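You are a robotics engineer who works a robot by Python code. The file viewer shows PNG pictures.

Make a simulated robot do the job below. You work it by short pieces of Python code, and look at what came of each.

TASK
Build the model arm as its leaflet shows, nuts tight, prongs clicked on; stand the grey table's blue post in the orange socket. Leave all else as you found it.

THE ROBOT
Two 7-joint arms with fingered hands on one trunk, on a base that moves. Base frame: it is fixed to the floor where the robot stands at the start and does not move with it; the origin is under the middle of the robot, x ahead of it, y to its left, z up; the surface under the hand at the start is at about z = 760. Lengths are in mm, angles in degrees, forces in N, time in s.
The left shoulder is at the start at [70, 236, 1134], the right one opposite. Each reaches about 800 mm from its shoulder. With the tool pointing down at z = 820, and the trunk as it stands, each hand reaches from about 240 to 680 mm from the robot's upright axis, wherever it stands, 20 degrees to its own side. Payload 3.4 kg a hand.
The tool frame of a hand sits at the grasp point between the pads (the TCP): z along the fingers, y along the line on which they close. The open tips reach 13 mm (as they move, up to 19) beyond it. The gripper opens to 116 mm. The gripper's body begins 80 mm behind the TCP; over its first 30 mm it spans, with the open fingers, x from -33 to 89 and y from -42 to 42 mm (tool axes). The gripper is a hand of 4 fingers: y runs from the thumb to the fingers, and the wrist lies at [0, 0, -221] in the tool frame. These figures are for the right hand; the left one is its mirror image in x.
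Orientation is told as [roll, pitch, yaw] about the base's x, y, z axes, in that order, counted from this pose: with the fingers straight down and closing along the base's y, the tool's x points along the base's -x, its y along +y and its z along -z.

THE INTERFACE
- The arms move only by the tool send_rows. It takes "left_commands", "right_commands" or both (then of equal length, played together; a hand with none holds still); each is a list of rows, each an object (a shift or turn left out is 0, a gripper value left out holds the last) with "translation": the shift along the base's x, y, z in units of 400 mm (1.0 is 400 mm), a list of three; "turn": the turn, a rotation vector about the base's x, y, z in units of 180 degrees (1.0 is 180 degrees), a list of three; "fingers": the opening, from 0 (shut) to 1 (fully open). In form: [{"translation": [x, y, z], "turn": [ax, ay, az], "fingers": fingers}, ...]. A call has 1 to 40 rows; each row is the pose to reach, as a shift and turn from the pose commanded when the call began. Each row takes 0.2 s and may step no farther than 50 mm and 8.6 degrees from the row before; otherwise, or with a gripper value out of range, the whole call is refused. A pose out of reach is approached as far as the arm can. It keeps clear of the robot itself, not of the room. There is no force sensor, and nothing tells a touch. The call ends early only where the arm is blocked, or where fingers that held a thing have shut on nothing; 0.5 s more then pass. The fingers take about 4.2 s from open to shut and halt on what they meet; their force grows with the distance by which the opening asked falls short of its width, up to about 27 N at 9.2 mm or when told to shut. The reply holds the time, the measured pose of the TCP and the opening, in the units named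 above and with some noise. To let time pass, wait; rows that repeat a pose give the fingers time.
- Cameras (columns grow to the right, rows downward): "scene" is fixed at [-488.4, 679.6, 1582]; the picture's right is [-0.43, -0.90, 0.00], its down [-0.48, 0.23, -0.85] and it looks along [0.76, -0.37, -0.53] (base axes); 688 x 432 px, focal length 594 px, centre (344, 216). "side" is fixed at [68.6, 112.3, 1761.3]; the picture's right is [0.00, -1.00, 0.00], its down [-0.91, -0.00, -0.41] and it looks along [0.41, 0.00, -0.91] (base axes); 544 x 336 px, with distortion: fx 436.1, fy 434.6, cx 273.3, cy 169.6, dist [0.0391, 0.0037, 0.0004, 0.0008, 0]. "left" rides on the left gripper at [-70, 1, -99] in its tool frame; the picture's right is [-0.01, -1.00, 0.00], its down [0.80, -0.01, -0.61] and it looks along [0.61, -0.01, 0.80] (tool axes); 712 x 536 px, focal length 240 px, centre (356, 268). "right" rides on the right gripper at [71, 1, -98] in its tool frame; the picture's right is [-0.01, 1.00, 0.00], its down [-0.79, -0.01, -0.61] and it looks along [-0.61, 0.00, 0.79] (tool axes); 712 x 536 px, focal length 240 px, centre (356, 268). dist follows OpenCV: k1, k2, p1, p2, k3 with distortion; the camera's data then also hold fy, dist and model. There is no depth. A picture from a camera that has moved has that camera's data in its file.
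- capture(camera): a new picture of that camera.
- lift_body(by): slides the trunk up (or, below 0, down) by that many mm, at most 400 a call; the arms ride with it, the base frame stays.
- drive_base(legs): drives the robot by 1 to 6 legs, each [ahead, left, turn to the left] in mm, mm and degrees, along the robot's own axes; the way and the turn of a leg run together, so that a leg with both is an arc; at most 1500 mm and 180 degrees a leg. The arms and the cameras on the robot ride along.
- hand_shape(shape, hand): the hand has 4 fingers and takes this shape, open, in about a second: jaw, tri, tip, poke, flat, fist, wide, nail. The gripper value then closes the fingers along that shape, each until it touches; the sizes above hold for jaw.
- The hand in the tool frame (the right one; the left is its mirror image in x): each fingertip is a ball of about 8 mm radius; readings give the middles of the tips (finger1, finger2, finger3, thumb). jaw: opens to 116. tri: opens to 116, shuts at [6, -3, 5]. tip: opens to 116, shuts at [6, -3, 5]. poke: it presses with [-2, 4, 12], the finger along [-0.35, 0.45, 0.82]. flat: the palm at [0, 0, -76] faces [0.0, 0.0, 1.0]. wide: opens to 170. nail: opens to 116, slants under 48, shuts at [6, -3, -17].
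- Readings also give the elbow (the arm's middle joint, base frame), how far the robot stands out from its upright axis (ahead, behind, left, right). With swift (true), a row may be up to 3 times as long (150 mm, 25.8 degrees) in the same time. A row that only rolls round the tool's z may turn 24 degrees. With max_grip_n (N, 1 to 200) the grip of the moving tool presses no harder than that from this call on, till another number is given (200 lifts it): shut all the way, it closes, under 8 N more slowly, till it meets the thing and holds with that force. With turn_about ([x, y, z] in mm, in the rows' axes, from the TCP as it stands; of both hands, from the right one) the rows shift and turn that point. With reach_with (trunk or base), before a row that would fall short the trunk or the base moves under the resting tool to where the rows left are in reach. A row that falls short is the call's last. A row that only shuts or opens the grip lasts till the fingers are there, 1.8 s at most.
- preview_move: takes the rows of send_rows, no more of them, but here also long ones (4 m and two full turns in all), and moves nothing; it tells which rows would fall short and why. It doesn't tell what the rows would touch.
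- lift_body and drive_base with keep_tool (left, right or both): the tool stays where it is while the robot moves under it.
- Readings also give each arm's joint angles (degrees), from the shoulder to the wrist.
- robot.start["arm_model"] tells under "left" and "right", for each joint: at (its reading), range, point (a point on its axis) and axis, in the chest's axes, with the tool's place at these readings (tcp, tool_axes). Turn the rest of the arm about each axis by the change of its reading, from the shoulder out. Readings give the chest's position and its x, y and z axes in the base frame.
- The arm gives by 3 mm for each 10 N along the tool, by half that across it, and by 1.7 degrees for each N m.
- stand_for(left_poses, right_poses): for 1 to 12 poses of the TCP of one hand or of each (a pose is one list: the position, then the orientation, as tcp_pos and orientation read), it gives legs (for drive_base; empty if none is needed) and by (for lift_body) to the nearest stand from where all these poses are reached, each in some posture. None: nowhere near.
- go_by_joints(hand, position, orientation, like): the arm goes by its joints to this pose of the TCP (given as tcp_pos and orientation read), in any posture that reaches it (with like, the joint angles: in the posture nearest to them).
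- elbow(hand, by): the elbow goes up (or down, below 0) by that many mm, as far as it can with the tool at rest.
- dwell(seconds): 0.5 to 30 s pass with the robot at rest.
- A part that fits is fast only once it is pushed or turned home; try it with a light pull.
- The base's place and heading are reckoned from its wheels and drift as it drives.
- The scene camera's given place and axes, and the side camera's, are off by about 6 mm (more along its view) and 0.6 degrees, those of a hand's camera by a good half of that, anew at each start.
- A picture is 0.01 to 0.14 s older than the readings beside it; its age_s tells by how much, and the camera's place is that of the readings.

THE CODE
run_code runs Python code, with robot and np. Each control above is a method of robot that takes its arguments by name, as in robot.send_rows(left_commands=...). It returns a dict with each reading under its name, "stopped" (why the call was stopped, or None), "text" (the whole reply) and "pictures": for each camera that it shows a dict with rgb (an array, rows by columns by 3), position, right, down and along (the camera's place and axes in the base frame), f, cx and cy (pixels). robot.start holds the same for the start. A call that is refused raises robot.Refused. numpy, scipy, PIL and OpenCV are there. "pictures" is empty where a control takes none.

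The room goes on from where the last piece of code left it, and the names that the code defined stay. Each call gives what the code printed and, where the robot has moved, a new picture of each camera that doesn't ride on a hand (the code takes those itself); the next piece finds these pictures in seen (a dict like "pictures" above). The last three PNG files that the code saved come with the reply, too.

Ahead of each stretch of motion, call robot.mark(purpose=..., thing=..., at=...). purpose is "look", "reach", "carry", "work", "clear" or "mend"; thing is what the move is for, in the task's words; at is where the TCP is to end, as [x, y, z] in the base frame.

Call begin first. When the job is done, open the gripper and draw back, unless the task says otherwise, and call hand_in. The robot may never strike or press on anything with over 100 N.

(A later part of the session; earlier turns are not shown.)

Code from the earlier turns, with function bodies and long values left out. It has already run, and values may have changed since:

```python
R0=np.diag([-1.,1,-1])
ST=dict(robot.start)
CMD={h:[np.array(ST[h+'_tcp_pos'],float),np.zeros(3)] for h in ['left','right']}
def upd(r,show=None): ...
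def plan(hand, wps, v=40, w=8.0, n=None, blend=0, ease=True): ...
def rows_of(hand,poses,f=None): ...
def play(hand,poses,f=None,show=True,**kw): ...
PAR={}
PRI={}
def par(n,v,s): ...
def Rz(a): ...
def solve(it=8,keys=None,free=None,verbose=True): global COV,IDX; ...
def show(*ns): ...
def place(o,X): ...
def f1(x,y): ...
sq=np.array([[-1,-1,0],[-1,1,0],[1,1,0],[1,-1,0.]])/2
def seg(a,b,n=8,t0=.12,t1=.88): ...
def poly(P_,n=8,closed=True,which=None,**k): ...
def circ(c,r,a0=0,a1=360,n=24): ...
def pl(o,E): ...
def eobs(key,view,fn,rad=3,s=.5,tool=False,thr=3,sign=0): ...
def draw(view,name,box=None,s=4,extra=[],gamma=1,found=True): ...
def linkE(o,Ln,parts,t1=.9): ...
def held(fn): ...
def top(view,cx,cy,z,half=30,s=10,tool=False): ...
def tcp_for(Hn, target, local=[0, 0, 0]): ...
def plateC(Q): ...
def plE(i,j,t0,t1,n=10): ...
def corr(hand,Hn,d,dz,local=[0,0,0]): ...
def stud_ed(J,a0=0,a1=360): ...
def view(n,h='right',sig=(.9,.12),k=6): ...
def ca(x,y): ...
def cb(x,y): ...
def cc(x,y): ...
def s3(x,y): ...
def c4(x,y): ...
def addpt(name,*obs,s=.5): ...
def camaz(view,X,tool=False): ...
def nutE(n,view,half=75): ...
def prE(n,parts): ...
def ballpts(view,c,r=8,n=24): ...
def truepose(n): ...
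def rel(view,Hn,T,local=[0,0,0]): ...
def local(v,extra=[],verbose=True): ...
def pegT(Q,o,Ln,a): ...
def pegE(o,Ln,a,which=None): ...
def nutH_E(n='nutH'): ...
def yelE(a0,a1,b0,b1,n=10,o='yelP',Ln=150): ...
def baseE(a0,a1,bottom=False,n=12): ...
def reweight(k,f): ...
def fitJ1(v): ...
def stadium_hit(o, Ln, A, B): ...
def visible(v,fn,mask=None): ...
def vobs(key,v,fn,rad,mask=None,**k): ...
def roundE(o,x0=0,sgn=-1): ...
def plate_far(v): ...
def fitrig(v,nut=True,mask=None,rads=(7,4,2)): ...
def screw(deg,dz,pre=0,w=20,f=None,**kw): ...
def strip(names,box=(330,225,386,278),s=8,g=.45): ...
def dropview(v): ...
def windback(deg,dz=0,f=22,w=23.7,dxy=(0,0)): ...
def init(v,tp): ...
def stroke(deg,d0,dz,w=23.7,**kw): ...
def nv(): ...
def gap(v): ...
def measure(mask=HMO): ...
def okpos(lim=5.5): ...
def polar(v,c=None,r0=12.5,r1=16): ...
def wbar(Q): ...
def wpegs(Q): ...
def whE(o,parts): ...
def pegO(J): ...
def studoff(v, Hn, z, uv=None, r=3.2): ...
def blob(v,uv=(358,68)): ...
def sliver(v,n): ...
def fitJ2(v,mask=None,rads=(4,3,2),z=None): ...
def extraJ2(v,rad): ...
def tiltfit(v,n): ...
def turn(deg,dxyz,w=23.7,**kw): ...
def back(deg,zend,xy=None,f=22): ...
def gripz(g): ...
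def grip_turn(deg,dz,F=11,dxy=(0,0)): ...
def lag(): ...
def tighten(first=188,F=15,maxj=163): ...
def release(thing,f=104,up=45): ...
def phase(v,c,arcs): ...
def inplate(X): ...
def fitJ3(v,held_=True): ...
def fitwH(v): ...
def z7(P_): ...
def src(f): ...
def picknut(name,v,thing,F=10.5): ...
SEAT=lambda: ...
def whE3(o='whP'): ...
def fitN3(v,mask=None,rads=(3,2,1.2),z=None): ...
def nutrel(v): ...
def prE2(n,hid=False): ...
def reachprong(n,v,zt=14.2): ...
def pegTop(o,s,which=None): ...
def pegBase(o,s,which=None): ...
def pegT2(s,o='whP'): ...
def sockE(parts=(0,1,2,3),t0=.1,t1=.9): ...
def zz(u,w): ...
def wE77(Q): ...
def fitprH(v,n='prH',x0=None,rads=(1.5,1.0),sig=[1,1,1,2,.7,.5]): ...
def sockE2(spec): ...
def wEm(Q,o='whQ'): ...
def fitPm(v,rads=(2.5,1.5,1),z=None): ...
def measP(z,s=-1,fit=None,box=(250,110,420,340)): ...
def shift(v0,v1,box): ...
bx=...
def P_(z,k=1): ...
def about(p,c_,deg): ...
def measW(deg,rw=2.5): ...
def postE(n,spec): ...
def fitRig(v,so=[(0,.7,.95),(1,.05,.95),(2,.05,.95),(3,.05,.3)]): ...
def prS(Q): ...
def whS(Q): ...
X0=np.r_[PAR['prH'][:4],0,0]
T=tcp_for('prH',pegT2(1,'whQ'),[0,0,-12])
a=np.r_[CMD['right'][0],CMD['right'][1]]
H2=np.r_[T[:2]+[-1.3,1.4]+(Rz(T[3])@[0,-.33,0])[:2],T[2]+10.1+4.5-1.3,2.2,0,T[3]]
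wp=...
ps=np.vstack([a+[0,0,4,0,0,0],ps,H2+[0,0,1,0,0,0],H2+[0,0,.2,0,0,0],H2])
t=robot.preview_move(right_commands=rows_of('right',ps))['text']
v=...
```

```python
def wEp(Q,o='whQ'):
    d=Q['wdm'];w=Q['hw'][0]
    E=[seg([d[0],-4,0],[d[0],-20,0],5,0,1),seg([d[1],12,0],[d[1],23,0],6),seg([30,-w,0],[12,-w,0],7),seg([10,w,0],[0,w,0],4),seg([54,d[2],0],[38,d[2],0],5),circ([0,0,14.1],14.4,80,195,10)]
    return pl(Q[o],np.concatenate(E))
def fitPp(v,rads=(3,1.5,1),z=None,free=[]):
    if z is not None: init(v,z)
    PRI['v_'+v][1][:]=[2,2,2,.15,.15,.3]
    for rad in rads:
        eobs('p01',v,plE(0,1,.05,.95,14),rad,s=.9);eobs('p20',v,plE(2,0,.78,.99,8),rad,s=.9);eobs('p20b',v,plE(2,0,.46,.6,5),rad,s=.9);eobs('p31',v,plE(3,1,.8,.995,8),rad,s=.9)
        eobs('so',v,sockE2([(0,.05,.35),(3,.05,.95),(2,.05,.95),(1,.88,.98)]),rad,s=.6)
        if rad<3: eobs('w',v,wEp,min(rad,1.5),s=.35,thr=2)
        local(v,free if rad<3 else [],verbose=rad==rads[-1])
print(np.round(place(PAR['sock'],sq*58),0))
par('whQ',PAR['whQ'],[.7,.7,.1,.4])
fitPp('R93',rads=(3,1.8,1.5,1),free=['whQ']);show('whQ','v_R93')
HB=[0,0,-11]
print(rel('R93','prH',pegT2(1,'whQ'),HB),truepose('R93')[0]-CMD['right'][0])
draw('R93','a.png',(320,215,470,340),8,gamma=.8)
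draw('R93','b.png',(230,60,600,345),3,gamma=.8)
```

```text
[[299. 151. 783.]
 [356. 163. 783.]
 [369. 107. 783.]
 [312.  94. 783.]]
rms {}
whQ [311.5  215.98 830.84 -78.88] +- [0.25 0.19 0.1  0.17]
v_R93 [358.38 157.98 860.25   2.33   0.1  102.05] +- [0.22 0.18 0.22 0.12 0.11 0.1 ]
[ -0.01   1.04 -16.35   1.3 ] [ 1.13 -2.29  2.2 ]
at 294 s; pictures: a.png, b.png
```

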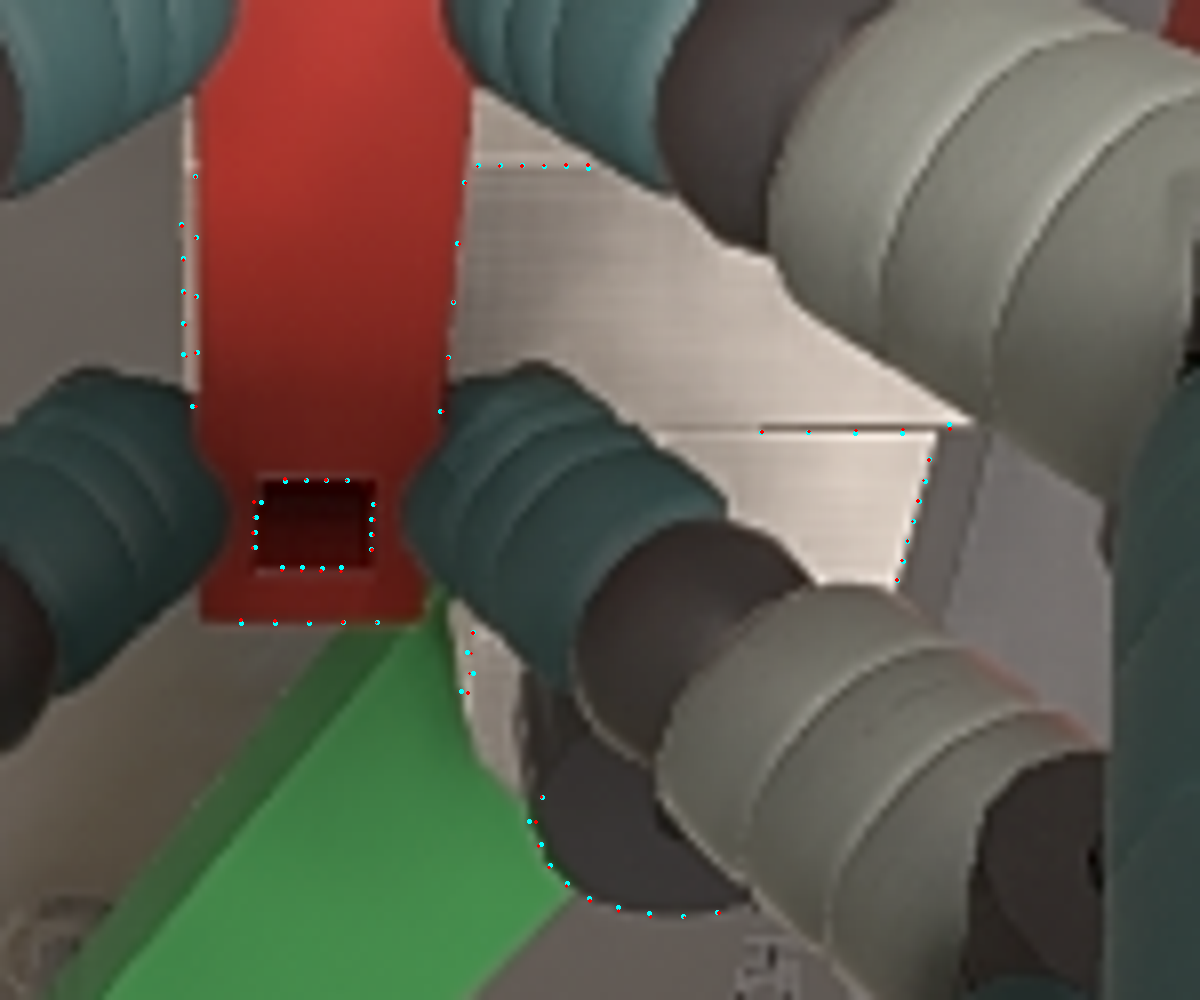

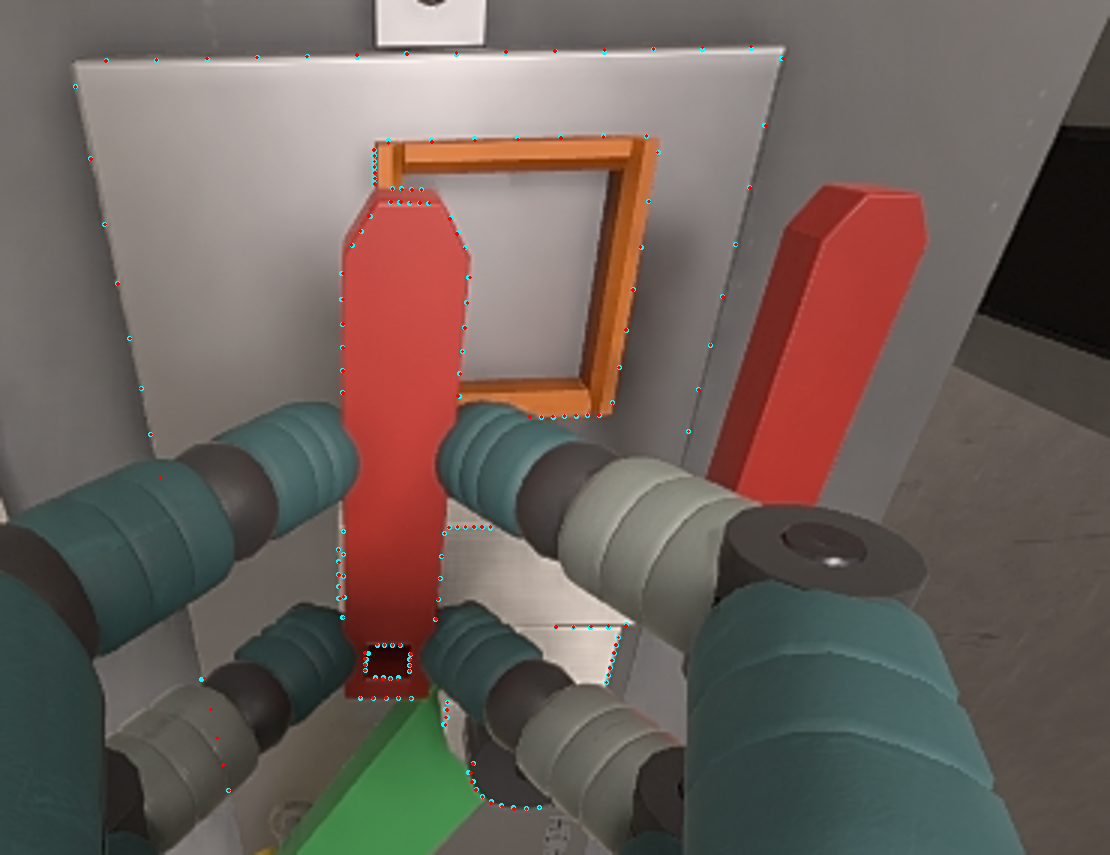

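```python
def wEp(Q,o='whQ'):
    d=Q['wdm'];w=Q['hw'][0]
    E=[seg([d[0],-19.5,0],[d[0],-21,0],3,0,1),seg([d[1],14,0],[d[1],23,0],6),seg([30,-w,0],[16,-w,0],7),seg([54,d[2],0],[44,d[2],0],4),circ([0,0,14.1],14.4,110,195,10)]
    return pl(Q[o],np.concatenate(E))
par('whQ',[311.8,216.15,830.86,-79.5],[.7,.7,.1,.3])
fitPp('R93',rads=(1.5,1),free=['whQ']);show('whQ')
d=rel('R93','prH',pegT2(1,'whQ'),HB);print(d)
b=corr('right','prH',d,d[2]+13,HB);a=np.r_[CMD['right'][0],CMD['right'][1]]
play('right',np.array([a+(b-a)*.75,b+[0,0,.2,0,0,0],b]))
v=nv();fitPp(v,z=truepose('R93')[0]+(b-a)[:3]);fitprH(v,x0=np.r_[PAR['prH'][:4],0,0])
d=rel(v,'prH',pegT2(1,'whQ'),HB);print(v,d,truepose(v)[0]-CMD['right'][0])
draw(v,'b.png',(320,215,470,340),7,gamma=.8)
if np.hypot(d[0],d[1])<.9:
    b=corr('right','prH',d,0,HB);z0=truepose(v)[0]+np.r_[d[:2],-8]
    play('right',np.array([b-[0,0,z,0,0,0] for z in(.6,2.2,4.4,6.6,8,8.5)]))
    v=measP(z0,1,fitPp,(300,110,470,340))
```

```text
rms {}
whQ [311.56 215.94 830.83 -78.83] +- [0.25 0.19 0.1  0.17]
[ -0.08   1.03 -16.43   1.42]
t 295.2 right pos [357.7, 159.2, 856.7] ori [2.1, 0.1, 103.6] err [-1.15 -3.25  1.37] w 12.2
   tips [[19.8, 14.8, 4.0], [-19.2, 13.4, 4.3], [-19.4, -11.7, 4.1], [19.7, -11.2, 4.3]] q [33.5, 52.0, -70.9, 127.1, 49.7, -87.6, -88.9] elb [421.5, -138.0, 1108.7] chest [25.4, 118.2, 1263.7]
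rms {}
rms {}
prH [ 20.28   0.61  -2.74 177.88   0.35  -0.73] +- [0.06 0.08 0.15 0.09 0.67 0.3 ]
R94 [  0.35  -0.28 -12.47  -0.03] [ 0.96 -2.02  1.69]
t 296.6 right pos [358.9, 158.3, 847.7] ori [2.1, 0.2, 103.6] err [-0.29 -3.88  0.87] w 11.7
   tips [[18.3, 13.6, 4.2], [-19.2, 13.4, 4.3], [-19.4, -11.7, 4.1], [19.7, -11.2, 4.3]] q [32.9, 51.8, -71.5, 125.8, 48.8, -86.5, -89.3] elb [420.3, -137.9, 1106.8] chest [25.4, 118.2, 1263.7]
rms {}
rms {}
prH [ 20.22   0.47  -2.64 178.12   1.41  -0.86] +- [0.07 0.07 0.15 0.09 1.5  0.38]
R95 rel [-0.72  0.03 -4.2  -0.21] tcp [360.54 160.13 848.64] true-cmd [ 1.35 -2.04  1.81]
at 297 s; pictures: scene, side, b.png, a.png
```

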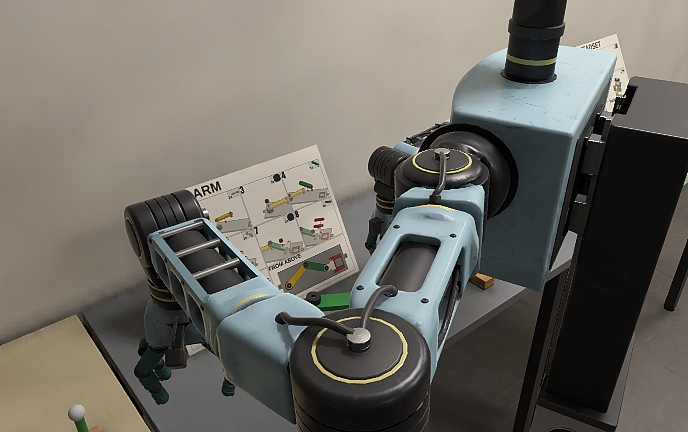

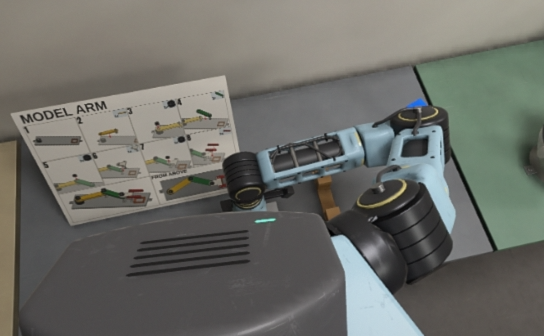

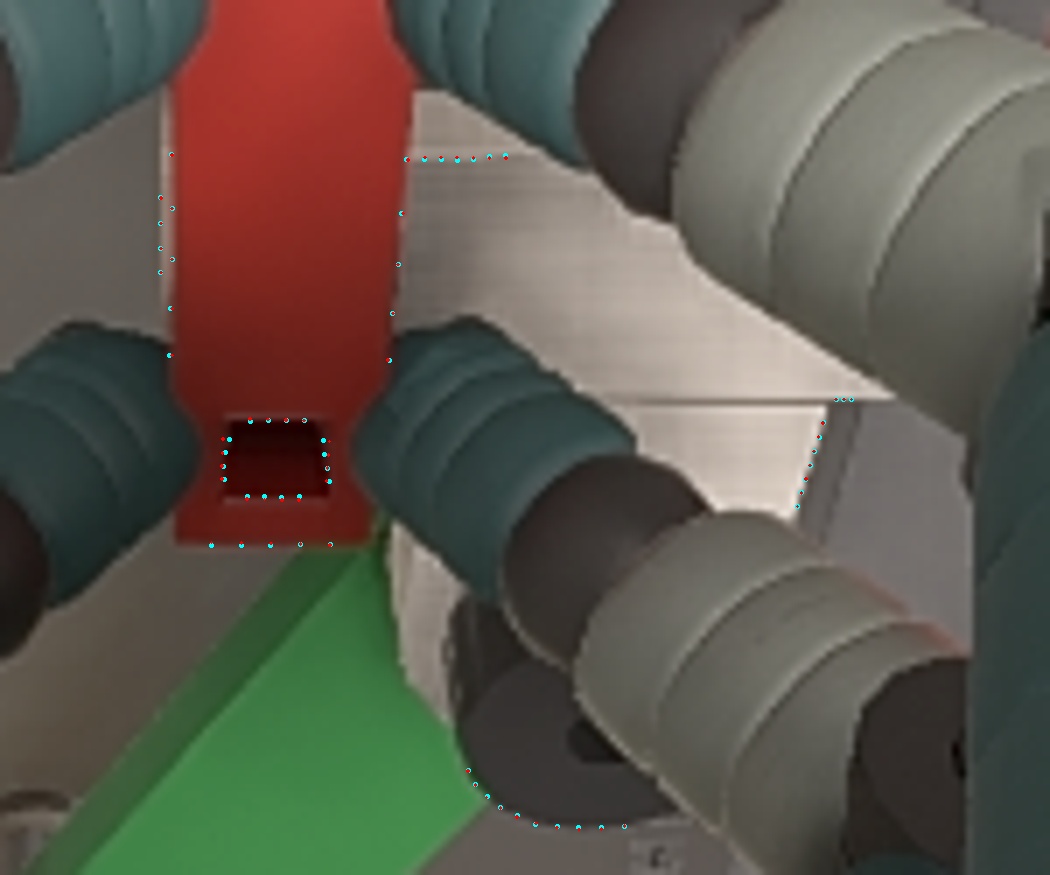

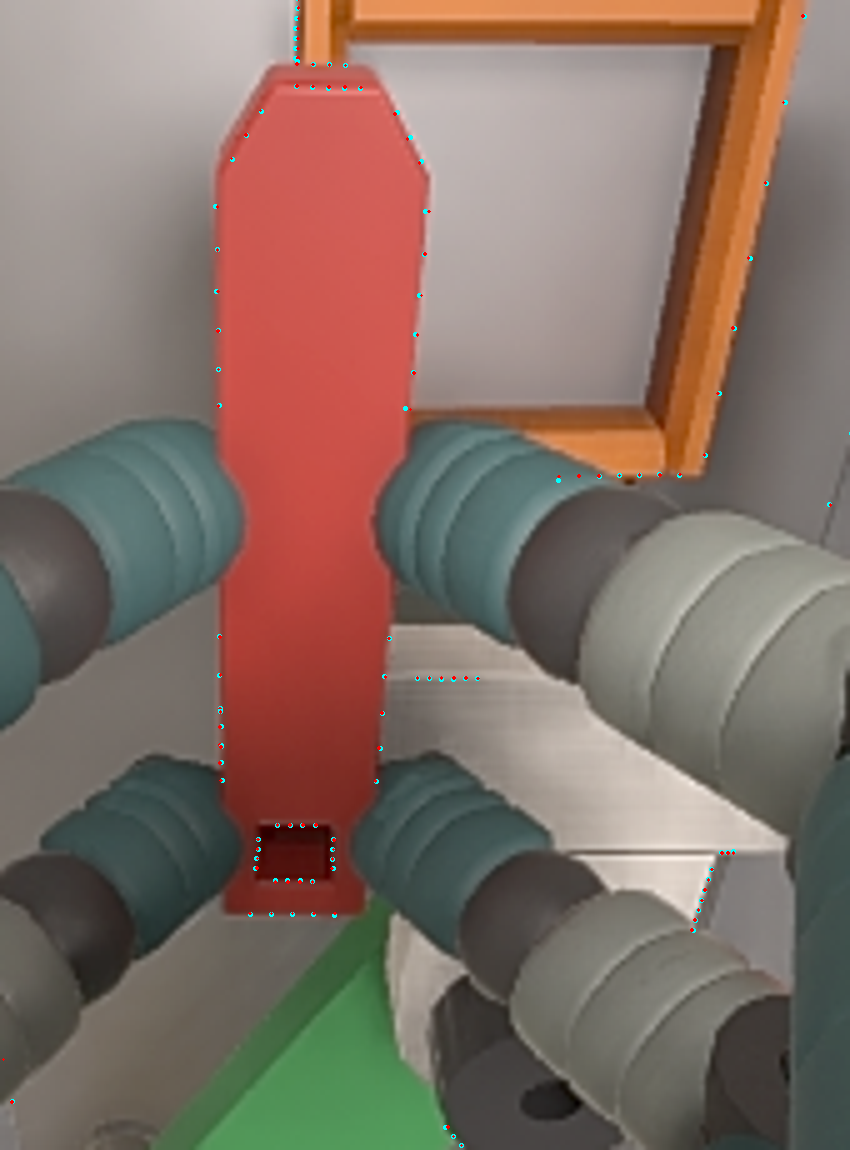

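```python
a=np.r_[CMD['right'][0],CMD['right'][1]];a[0]-=.45;a[5]-=.3
def P2(z): return np.r_[a[:2],z,a[3:]]
robot.mark(purpose='work',thing='second red prong',at=[a[0],a[1],836])
play('right',np.array([P2(z) for z in(845.5,843.5,841,838.5,836.5,835.7,835.5)]),0,max_grip_n=27)
v1=measP(truepose('R95')[0]-[.4,0,3.8],1,fitPp,(300,110,470,340))
print(v1,{k:shift('R94',v1,b_).round(2).tolist() for k,b_ in bx.items()})
play('right',np.array([P2(z) for z in(839,842,843.9,844.7,844.9)]))
v2=measP(truepose(v1)[0]+[0,0,.8],1,fitPp,(300,110,470,340))
strip(['R95',v1,v2,'R84'],box=(338,264,378,300),s=8,g=.6).save('b.png')
```

```text
t 298.0 right pos [357.7, 158.1, 844.8] ori [2.1, 0.0, 103.1] err [-1.04 -4.08  9.3 ] w 12.5
   tips [[18.3, 13.6, 4.2], [-19.2, 13.4, 4.3], [-19.4, -11.7, 4.1], [19.7, -11.2, 4.3]] q [32.6, 51.5, -71.7, 125.0, 48.2, -85.8, -89.3] elb [419.3, -137.3, 1106.2] chest [24.2, 116.0, 1263.0]
rms {}
rms {}
prH [ 19.98   0.4   -1.65 178.03   2.6   -0.71] +- [0.07 0.07 0.15 0.09 1.47 0.4 ]
R96 rel [-0.59  0.28 -0.75  0.16] tcp [359.9  159.98 844.17] true-cmd [ 1.16 -2.2   8.67]
R96 {'far inner': [-0.06, 0.16], 'far outer': [-0.15, 0.67], 'near inner': [-0.12, -0.32], 'near outer': [-0.96, 0.4], 'prong back': [-0.38, 1.04], 'prong tip': [-0.88, -0.54]}
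t 299.1 right pos [358.3, 157.8, 845.3] ori [2.2, 0.2, 103.1] err [-0.44 -4.38  0.4 ] w 12.3
   tips [[18.3, 13.6, 4.2], [-19.2, 13.4, 4.3], [-19.4, -11.7, 4.1], [19.7, -11.2, 4.3]] q [32.6, 51.7, -71.6, 125.5, 48.3, -86.1, -89.0] elb [421.0, -136.6, 1105.7] chest [25.4, 117.4, 1264.8]
rms {}
rms {}
prH [ 20.19   0.64  -2.49 178.04   3.36  -0.56] +- [0.07 0.08 0.15 0.1  1.44 0.39]
R97 rel [-0.49 -0.04 -0.89  0.17] tcp [359.94 160.18 845.27] true-cmd [ 1.2  -1.99  0.37]
at 300 s; pictures: scene, side, a.png, b.png
```

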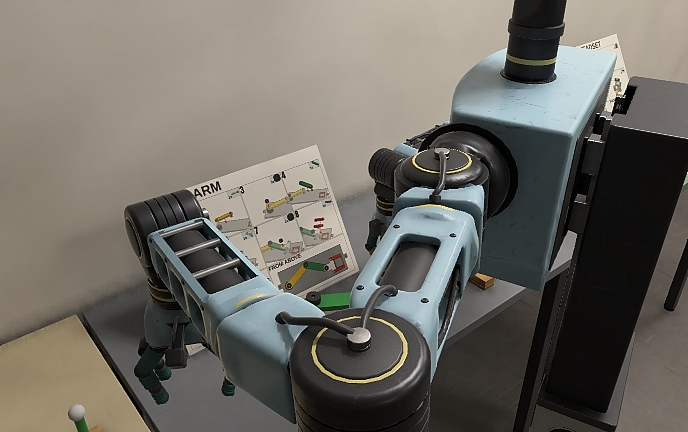

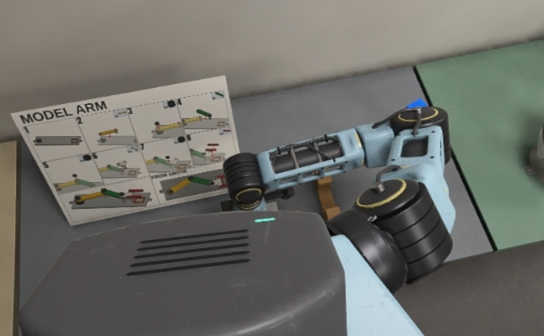

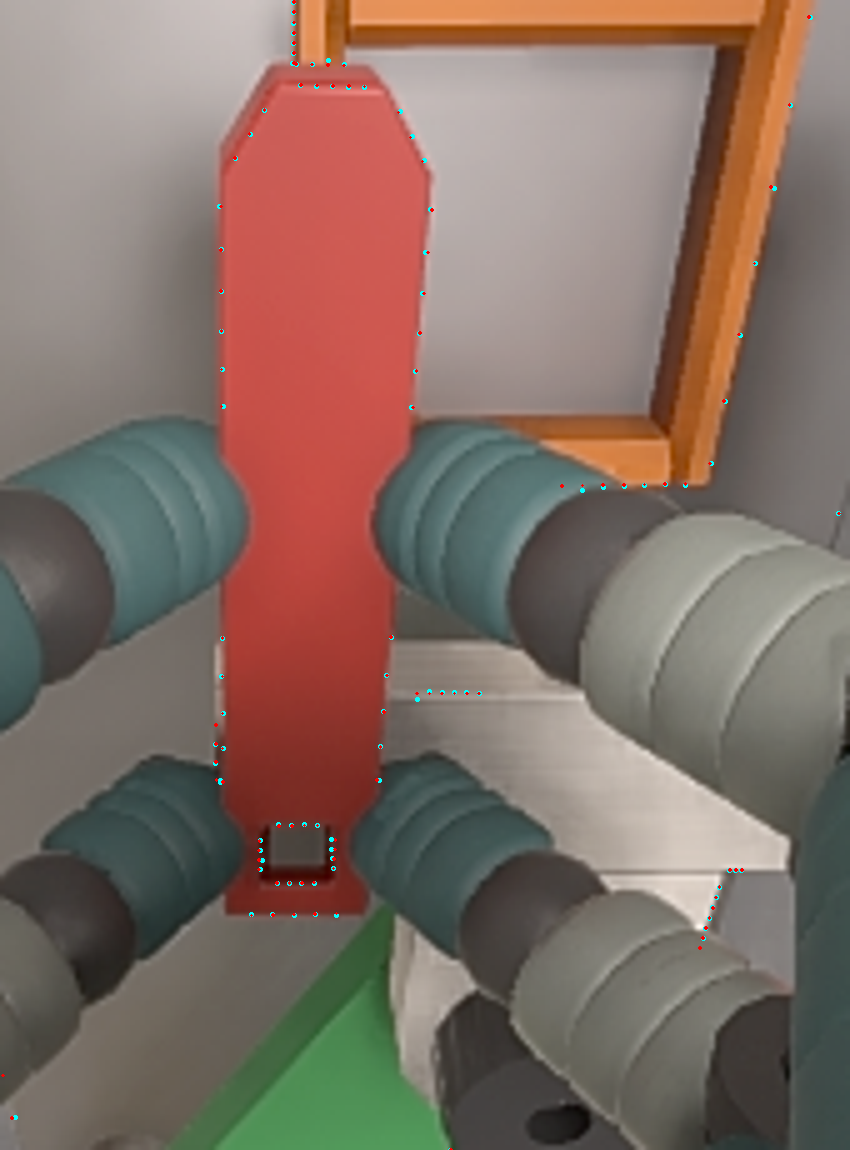

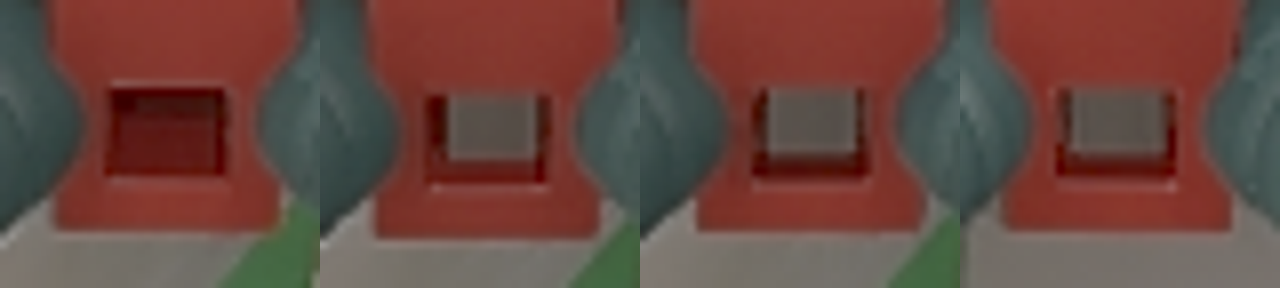

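```python
a=np.r_[CMD['right'][0],CMD['right'][1]];a[2]=843.3;A1=a.copy()
u=np.array([.99,.13,0,0,0,0.02])
robot.mark(purpose='work',thing='model arm',at=(a+u*4.5)[:3].tolist())
play('right',np.array([a+u*s for s in(1.5,4,6,7,7.8,8.5,9,9.2)]))
def measW2(z):
    v=nv();init(v,z);PRI['v_'+v][1][:]=[3,3,2,.15,.15,.4]
    for rad in(5,2.5,1.2):
        eobs('p01',v,plE(0,1,.05,.95,14),rad,s=.9);eobs('p20',v,plE(2,0,.82,.99,8),rad,s=.9);eobs('p31',v,plE(3,1,.82,.995,8),rad,s=.9)
        if rad<4: eobs('so',v,sockE2([(0,.05,.25),(3,.05,.95),(2,.05,.95)]),rad,s=.6)
        local(v,verbose=rad<2)
    fitprH(v,x0=PAR['prH'],rads=(3.5,2,1),sig=[1,2,2.5,2,2,3])
    tp,Rt,yw=truepose(v);X=tp+Rt@R0@place(PAR['prH'],[0,0,0])[0];yw=yw+PAR['prH'][3]-360
    print(v,'true',tp,'true-cmd',tp-CMD['right'][0],'prong',X,yw,'socket in prong',(PAR['sock'][:3]-X)@Rz(yw))
    draw(v,'a.png',(230,60,600,345),3.3,gamma=.8);return v
tp,Rt,yw=truepose('R97');X=tp+Rt@R0@PAR['prH'][:3];yw+=PAR['prH'][3]-360;print('before',X,yw,(PAR['sock'][:3]-X)@Rz(yw))
v=measW2(truepose('R97')[0]+u[:3]*3.5)
```

```text
t 302.3 right pos [362.6, 158.6, 845.4] ori [2.7, 0.2, 103.2] err [-5.25 -4.77  2.1 ] w 11.8
   tips [[19.4, 14.6, 2.9], [-19.1, 13.7, 4.7], [-18.9, -10.4, 2.4], [19.4, -9.8, 2.9]] q [33.0, 51.7, -71.2, 124.3, 49.6, -85.7, -90.4] elb [420.5, -137.0, 1108.6] chest [23.3, 117.3, 1263.1]
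before [354.7  179.68 842.72] -79.00617450395535 [ 46.18 -29.91 -59.64]
rms {}
rms {}
prH [ 20.27   1.73  -2.49 178.63   3.9   -0.9 ] +- [0.07 0.08 0.15 0.1  1.41 0.38]
R98 true [363.4  161.25 844.76] true-cmd [-4.45 -2.12  1.46] prong [357.   180.55 842.26] -78.20516018698248 socket in prong [ 46.14 -32.98 -59.18]
at 302 s; pictures: scene, side, a.png
```

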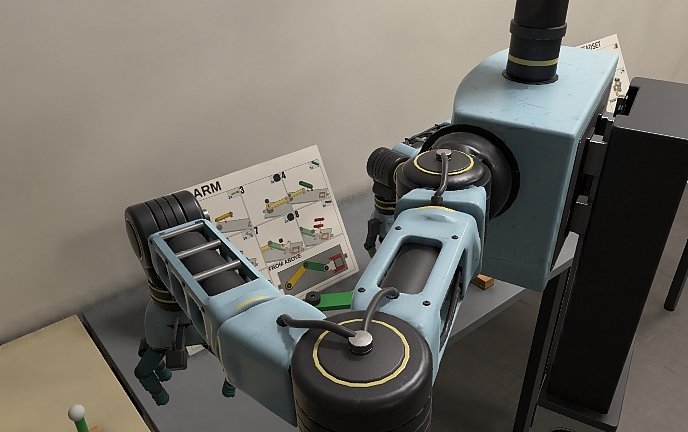

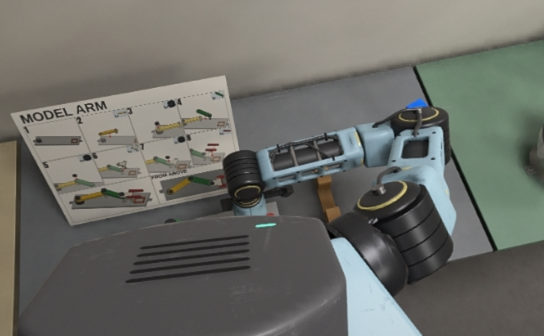

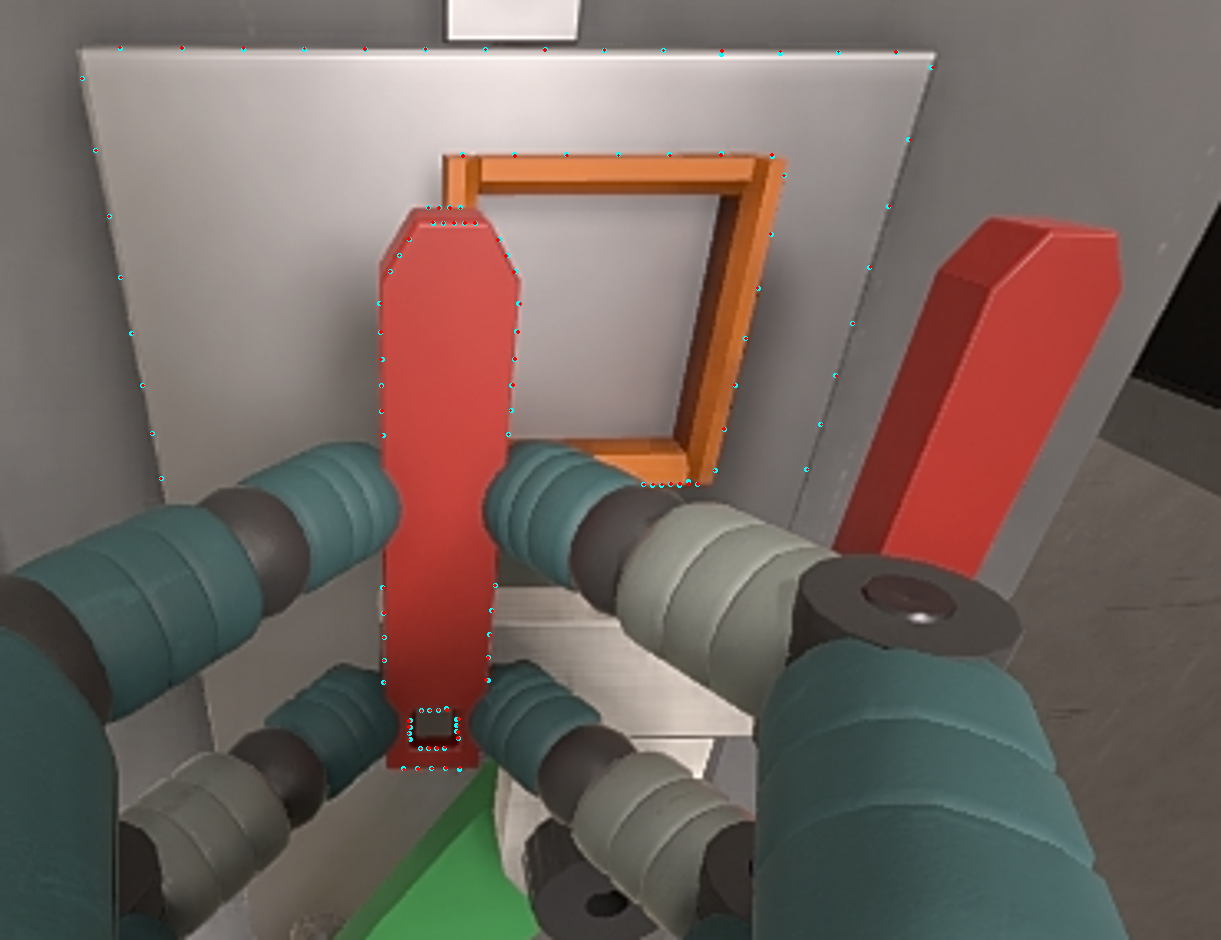

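```python
a=np.r_[CMD['right'][0],CMD['right'][1]]
b=A1+u*3.2;b[2]=844.0
robot.mark(purpose='clear',thing='second red prong',at=[b[0],b[1],b[2]+65])
r=play('right',np.array([a+(b-a)*.5,b,b]),[None,None,36])
tips=np.array(ST['right_fingertips'])
if not r['stopped'] and abs(tips[:,1]).min()>21:
    r=robot.lift_body(by=65)
    for h_ in CMD: CMD[h_][0]=CMD[h_][0]+[0,0,65]
    upd(r,['right','left'])
    v=nv();print(v);init(v,CMD['right'][0]+[1.2,-2,1.7])
    draw(v,'a.png',None,1.8,gamma=.8,extra=[(sockE()(PAR)[:,0],False),(plE(2,0,.5,.99,14)(PAR)[:,0],False),(plE(3,1,.8,.99,8)(PAR)[:,0],False),(plE(0,1,.1,.95,10)(PAR)[:,0],False)])
```

```text
t 303.8 right pos [362.7, 158.1, 845.0] ori [2.3, 0.1, 103.0] err [ 0.79 -4.49  1.  ] w 36.4
   tips [[18.7, 25.3, 4.8], [-18.2, 29.7, 5.0], [-19.7, -26.4, 4.4], [18.2, -26.2, 4.7]] q [32.8, 51.7, -71.4, 124.8, 48.8, -85.9, -89.6] elb [416.3, -137.1, 1108.3] chest [26.3, 118.5, 1263.9]
t 305.2 right pos [362.1, 159.9, 908.6] ori [2.3, 0.2, 103.0] err [ 0.19 -2.69 -0.4 ] w 35.7
   tips [[18.7, 25.3, 4.8], [-19.6, 26.0, 5.2], [-19.7, -26.4, 4.4], [18.2, -26.2, 4.7]] q [34.1, 51.8, -72.9, 124.6, 49.2, -85.2, -89.1] elb [423.8, -134.7, 1175.5] chest [25.4, 119.3, 1329.1]
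t 305.2 left pos [51.2, 619.3, 1094.1] ori [-0.1, -0.1, 162.0] err [-0.3 -0.7 -0.5] w 61.7
   tips [[-19.6, 39.3, 3.7], [19.1, 39.4, 5.3], [19.2, -38.5, 3.3], [-18.9, -39.2, 4.9]] q [86.2, 106.1, -89.3, 132.6, -91.4, 87.1, 63.9] elb [-248.0, 544.4, 1332.2] chest [25.4, 119.3, 1329.1]
R99
at 305 s; pictures: scene, side, a.png
```

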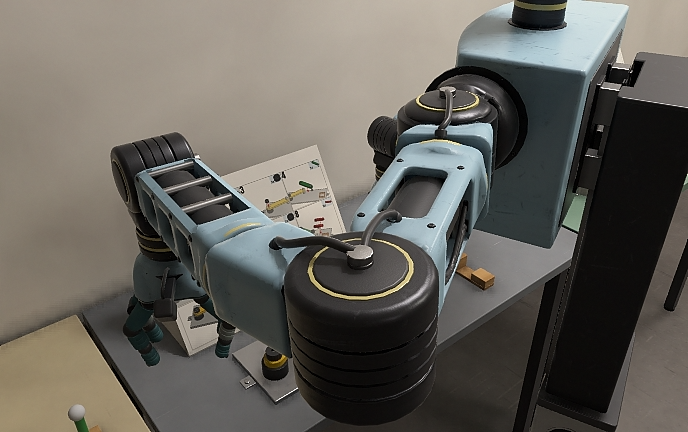

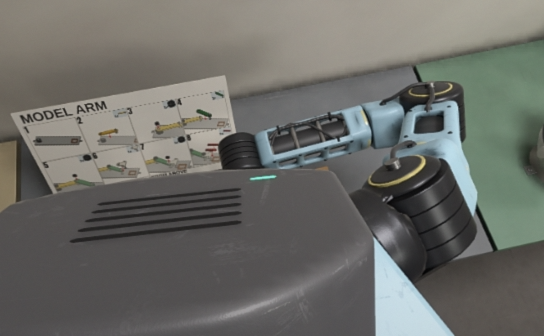

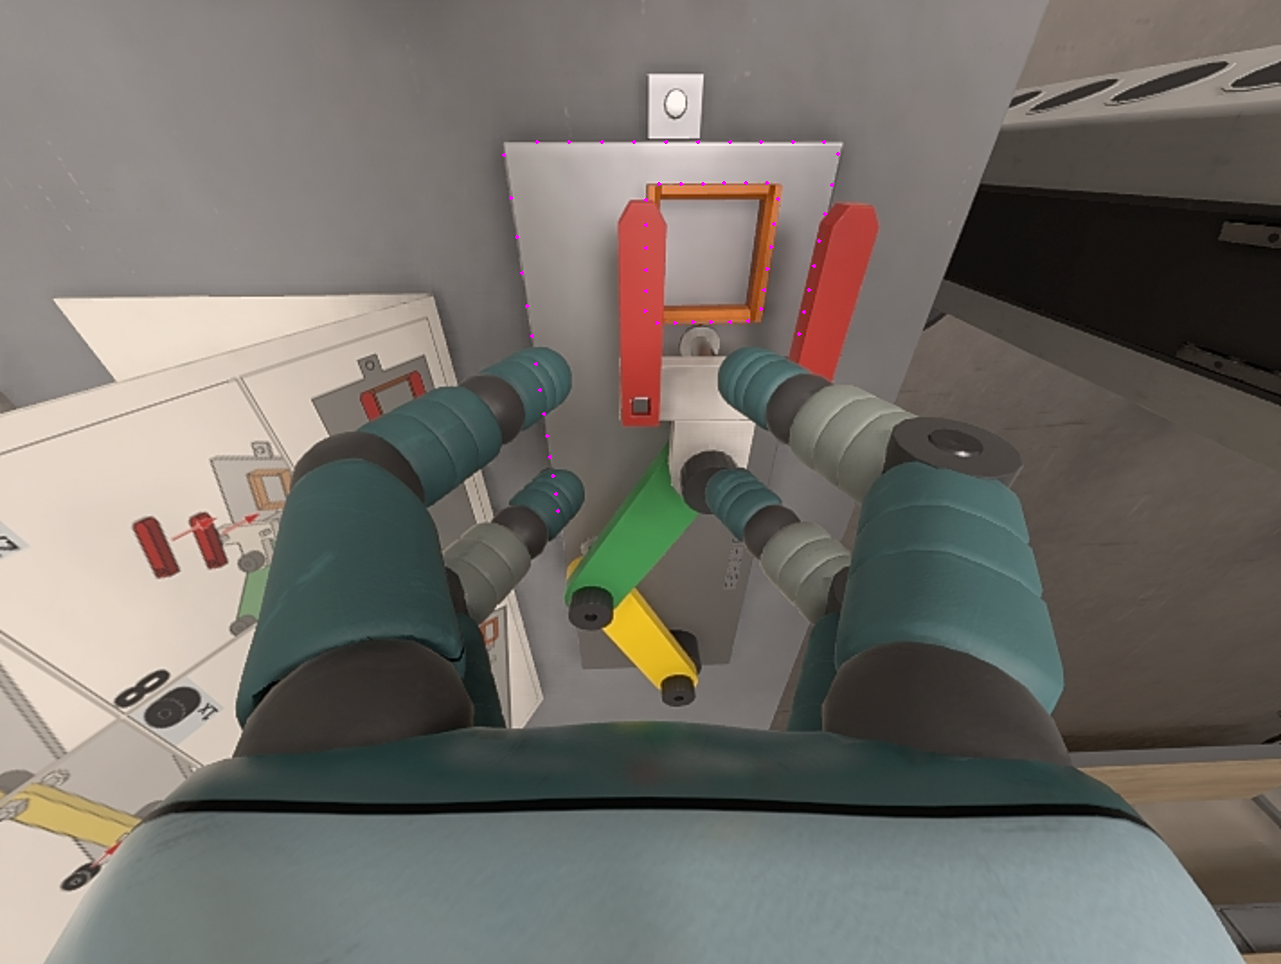

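```python
v='R99';PRI['v_'+v][1][:]=[3,3,2,.15,.15,.4]
for rad in(3,1.5,1.2):
    eobs('p01',v,plE(0,1,.05,.95,14),rad,s=.8);eobs('p20',v,plE(2,0,.78,.99,8),rad,s=.8);eobs('p20b',v,plE(2,0,.55,.65,4),rad,s=.8);eobs('p31',v,plE(3,1,.95,.995,4),rad,s=.8);eobs('p31b',v,plE(3,1,.03,.35,6),rad,s=.8)
    eobs('so',v,sockE2([(0,.05,.8),(3,.05,.95),(2,.05,.95)]),rad,s=.6)
    local(v,verbose=rad<1.3)
print(truepose(v)[0]-CMD['right'][0])
par('prB',[357.5,180.7,842.8,-78.1,0,0],[2,2,.3,2,.5,3]);par('prC',np.r_[place(PAR['prB'],[0,-70.2,0])[0],-78.4,0,0],[2,2,.3,2,.5,3])
def prV(Q):
    w,b,e,t,th,h=Q['pdm'];T,E0,W0=Q['ptip']
    return pl(Q['prC'],np.concatenate([seg([22,w,0],[E0,w,0],8),seg([22,-w,0],[E0,-w,0],8),seg([22,w,-th],[E0,w,-th],8),seg([T,-W0,0],[T,W0,0],4),seg([E0,-w,0],[T,-W0,0],3),seg([E0,w,0],[T,W0,0],3)]))
for rad in(2.5,1.5,1):
    eobs('pB',v,prE2('prB'),rad);eobs('pC',v,prV,rad);solve(keys=[(v,'pB'),(v,'pC')],free=['prB','prC'],verbose=rad==1)
show('prB','prC')
for n_ in('prB','prC'): print(n_,'socket in prong',(PAR['sock'][:3]-PAR[n_][:3])@Rz(PAR[n_][3]))
draw(v,'a.png',(320,90,500,290),5.5,gamma=.8)
# socket inner size from the wall bottoms that are seen
par('sin',[22.3],[2])
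def sinE(spec): return lambda Q:pl(Q['sock'],np.concatenate([seg((sq*2*Q['sin'][0])[i]-[0,0,13.9],(sq*2*Q['sin'][0])[(i+1)%4]-[0,0,13.9],7,t0,t1) for i,t0,t1 in spec]))
for rad in(2,1):
    eobs('si','R78',sinE([(1,.1,.9),(2,.1,.9)]),rad);eobs('si','R93',sinE([(3,.1,.9),(2,.4,.9)]),rad);eobs('si','R69',sinE([(2,.1,.9),(3,.1,.7)]),rad)
    for k_ in('R78','R93','R69'): solve(keys=[(k_,'si')],free=['sin'],verbose=False);print(k_,PAR['sin'])
# post
par('post',[615.5,-224.8,760.4,32],[4,4,.2,2]);par('pod',[42.6,131],[1,3])
print(np.round(place(PAR['post'],sq*42.6)))
for rad in(3,1.5):
    for v_,tt in(('R58',.65),('R59',.33)): eobs('po',v_,postE('post',[('v',0,.03,tt),('v',1,.03,tt),('b',0,.1,.9)]),rad)
    eobs('po','R73',postE('post',[('v',0,.03,.5),('v',2,.3,.8),('b',0,.1,.9)]),rad+2)
    solve(keys=[('R58','po'),('R59','po'),('R73','po')],free=['post','pod'])
show('post','pod');draw('R73','b.png',(0,230,200,500),4,gamma=.6)
```

```text
rms {}
[ 1.91 -1.62 -0.01]
rms {}
prB [358.   179.94 842.89 -78.14  -0.04   3.27] +- [0.09 0.09 0.21 0.13 0.5  0.74]
prC [289.32 166.36 842.77 -79.57   0.23   1.25] +- [0.28 0.13 0.3  0.69 0.43 1.23]
prB socket in prong [ 45.3  -33.89 -59.81]
prC socket in prong [ 45.2   37.26 -59.69]
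R78 [22.39]
R93 [22.39]
R69 [23.2]
R78 [23.78]
R93 [23.6]
R69 [23.25]
[[ 609. -254.  760.]
 [ 586. -218.  760.]
 [ 622. -195.  760.]
 [ 645. -232.  760.]]
rms {('R73', 'po'): 4.0}
rms {('R73', 'po'): 3.2}
post [ 616.43 -225.73  760.37   29.32] +- [0.13 0.2  0.14 0.36]
pod [ 42.66 130.92] +- [0.13 3.  ]
at 305 s; pictures: a.png, b.png
```

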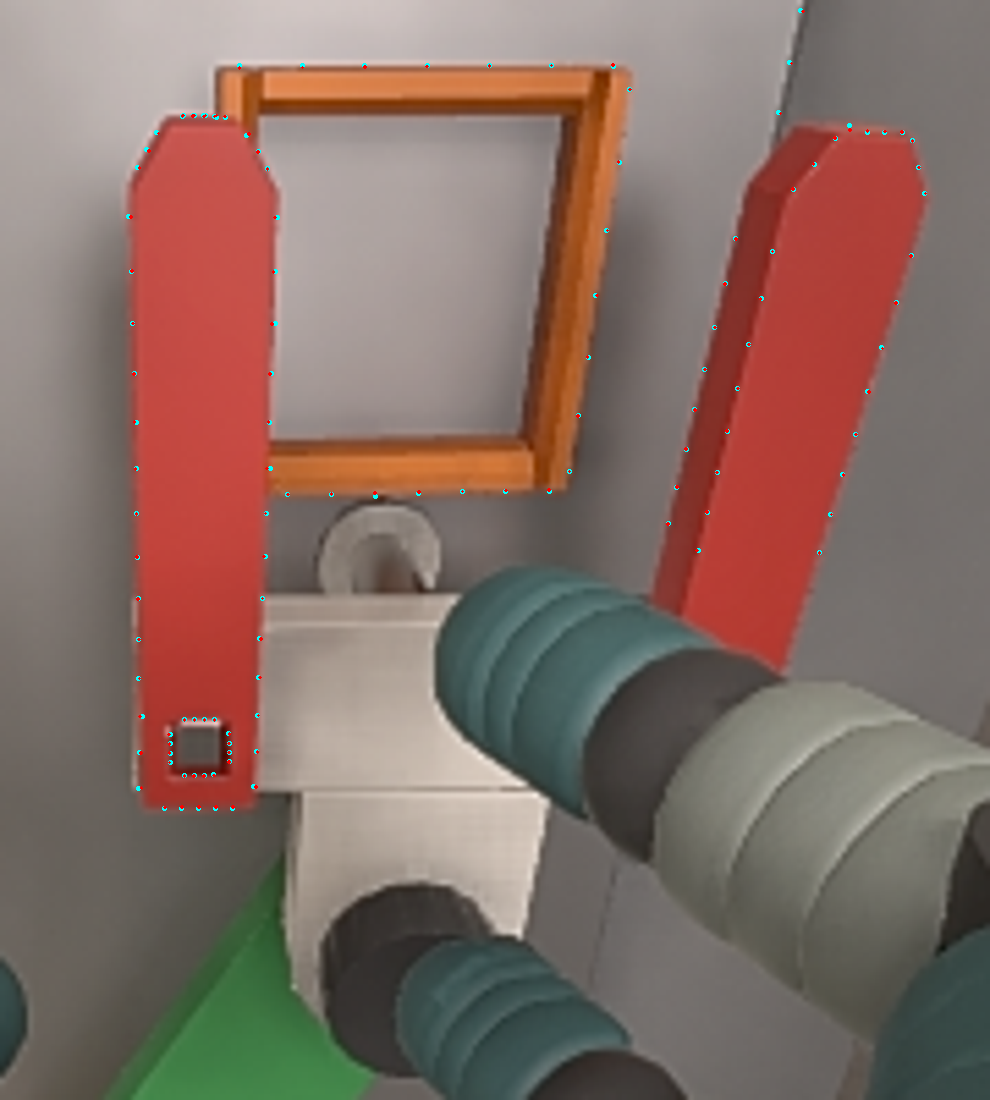

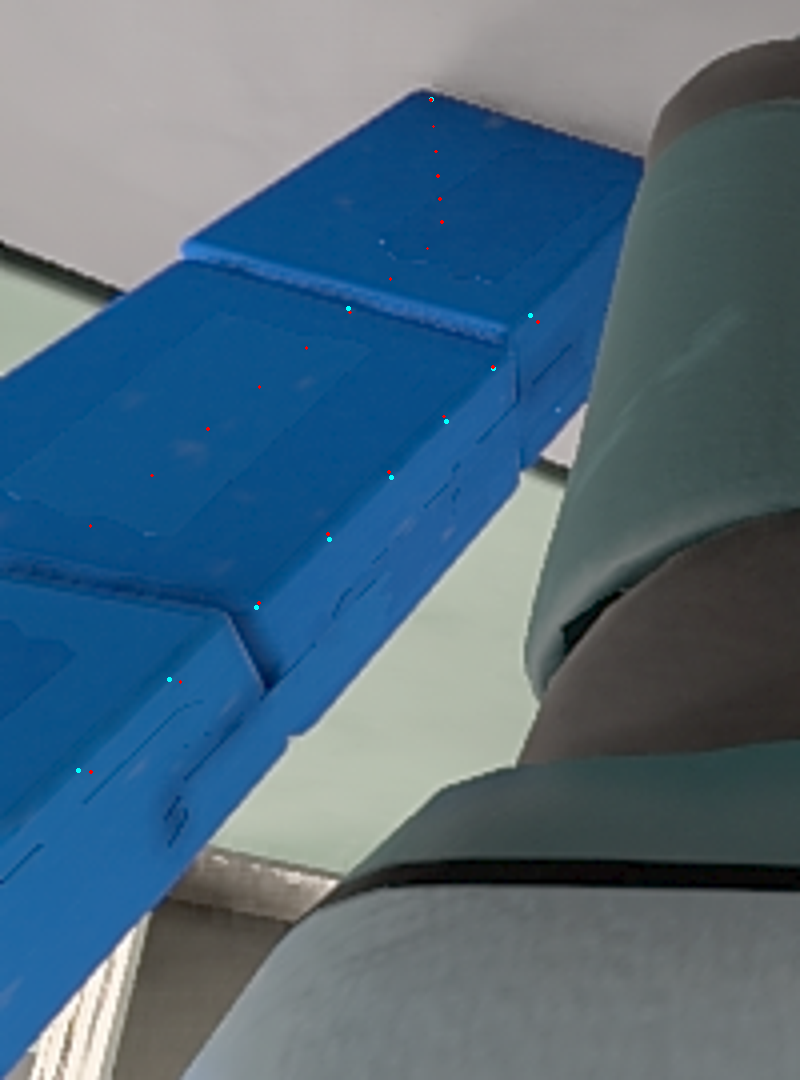

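```python
par('post',[615.5,-224.8,760.4,32],[4,4,.2,2]);par('pod',[42.6,131],[1,3])
for rad in(3,1.5):
    for v_,tt in(('R58',.65),('R59',.33)): eobs('po',v_,postE('post',[('v',0,.03,tt),('v',1,.03,tt),('b',0,.1,.9)]),rad)
    eobs('po','R73',postE('post',[('v',1,.03,.5),('v',3,.35,.9),('b',1,.1,.8)]),rad+1,s=1)
    solve(keys=[('R58','po'),('R59','po'),('R73','po')],free=['post','pod'])
show('post','pod')
P0_=PAR['post'];a=np.r_[CMD['right'][0],CMD['right'][1]]
H=np.array([P0_[0],P0_[1]+1.5,921,0,0,P0_[3]])
robot.mark(purpose='reach',thing='blue post',at=[H[0],H[1],859])
ps=plan('right',[a+(H-a)*.35+[0,0,22,0,0,0],H+[0,0,16,0,0,0],H+[0,0,1.5,0,0,0]],v=42,w=8.2,blend=25);ps=np.vstack([ps,H])
t=robot.preview_move(right_commands=rows_of('right',ps))['text'];print(len(ps),t)
if t.startswith('every'):
    play('right',ps,72,max_grip_n=200)
    v=nv();print(v)
    draw(v,'a.png',None,1.8,gamma=.8,extra=[(postE('post',[('v',0,.03,.97),('v',1,.03,.97),('b',0,.1,.9)]+[('t',i,.1,.9) for i in range(4)])(PAR)[:,0],False)])
```

```text
rms {}
rms {}
post [ 616.15 -225.51  760.47   30.51] +- [0.15 0.17 0.13 0.52]
pod [ 42.54 131.  ] +- [0.11 3.  ]
14 every row is in reach
right fingertips at the last pose, as now bent (base frame): [[587.0, -215.0, 917.0], [620.0, -195.0, 917.0], [646.0, -240.0, 917.0], [613.0, -259.0, 917.0]]
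t 309.0 right pos [617.8, -226.5, 922.5] ori [0.1, 0.3, 30.5] err [ 1.65 -2.49  1.5 ] w 72.2
   tips [[18.8, 44.4, 5.0], [-18.7, 44.4, 5.1], [-19.1, -44.0, 4.8], [19.0, -43.6, 5.5]] q [26.1, 95.6, -68.5, 79.7, 105.5, -50.1, -106.2] elb [381.6, -261.2, 1334.0] chest [25.6, 116.0, 1328.1]
R100
at 309 s; pictures: scene, side, a.png
```

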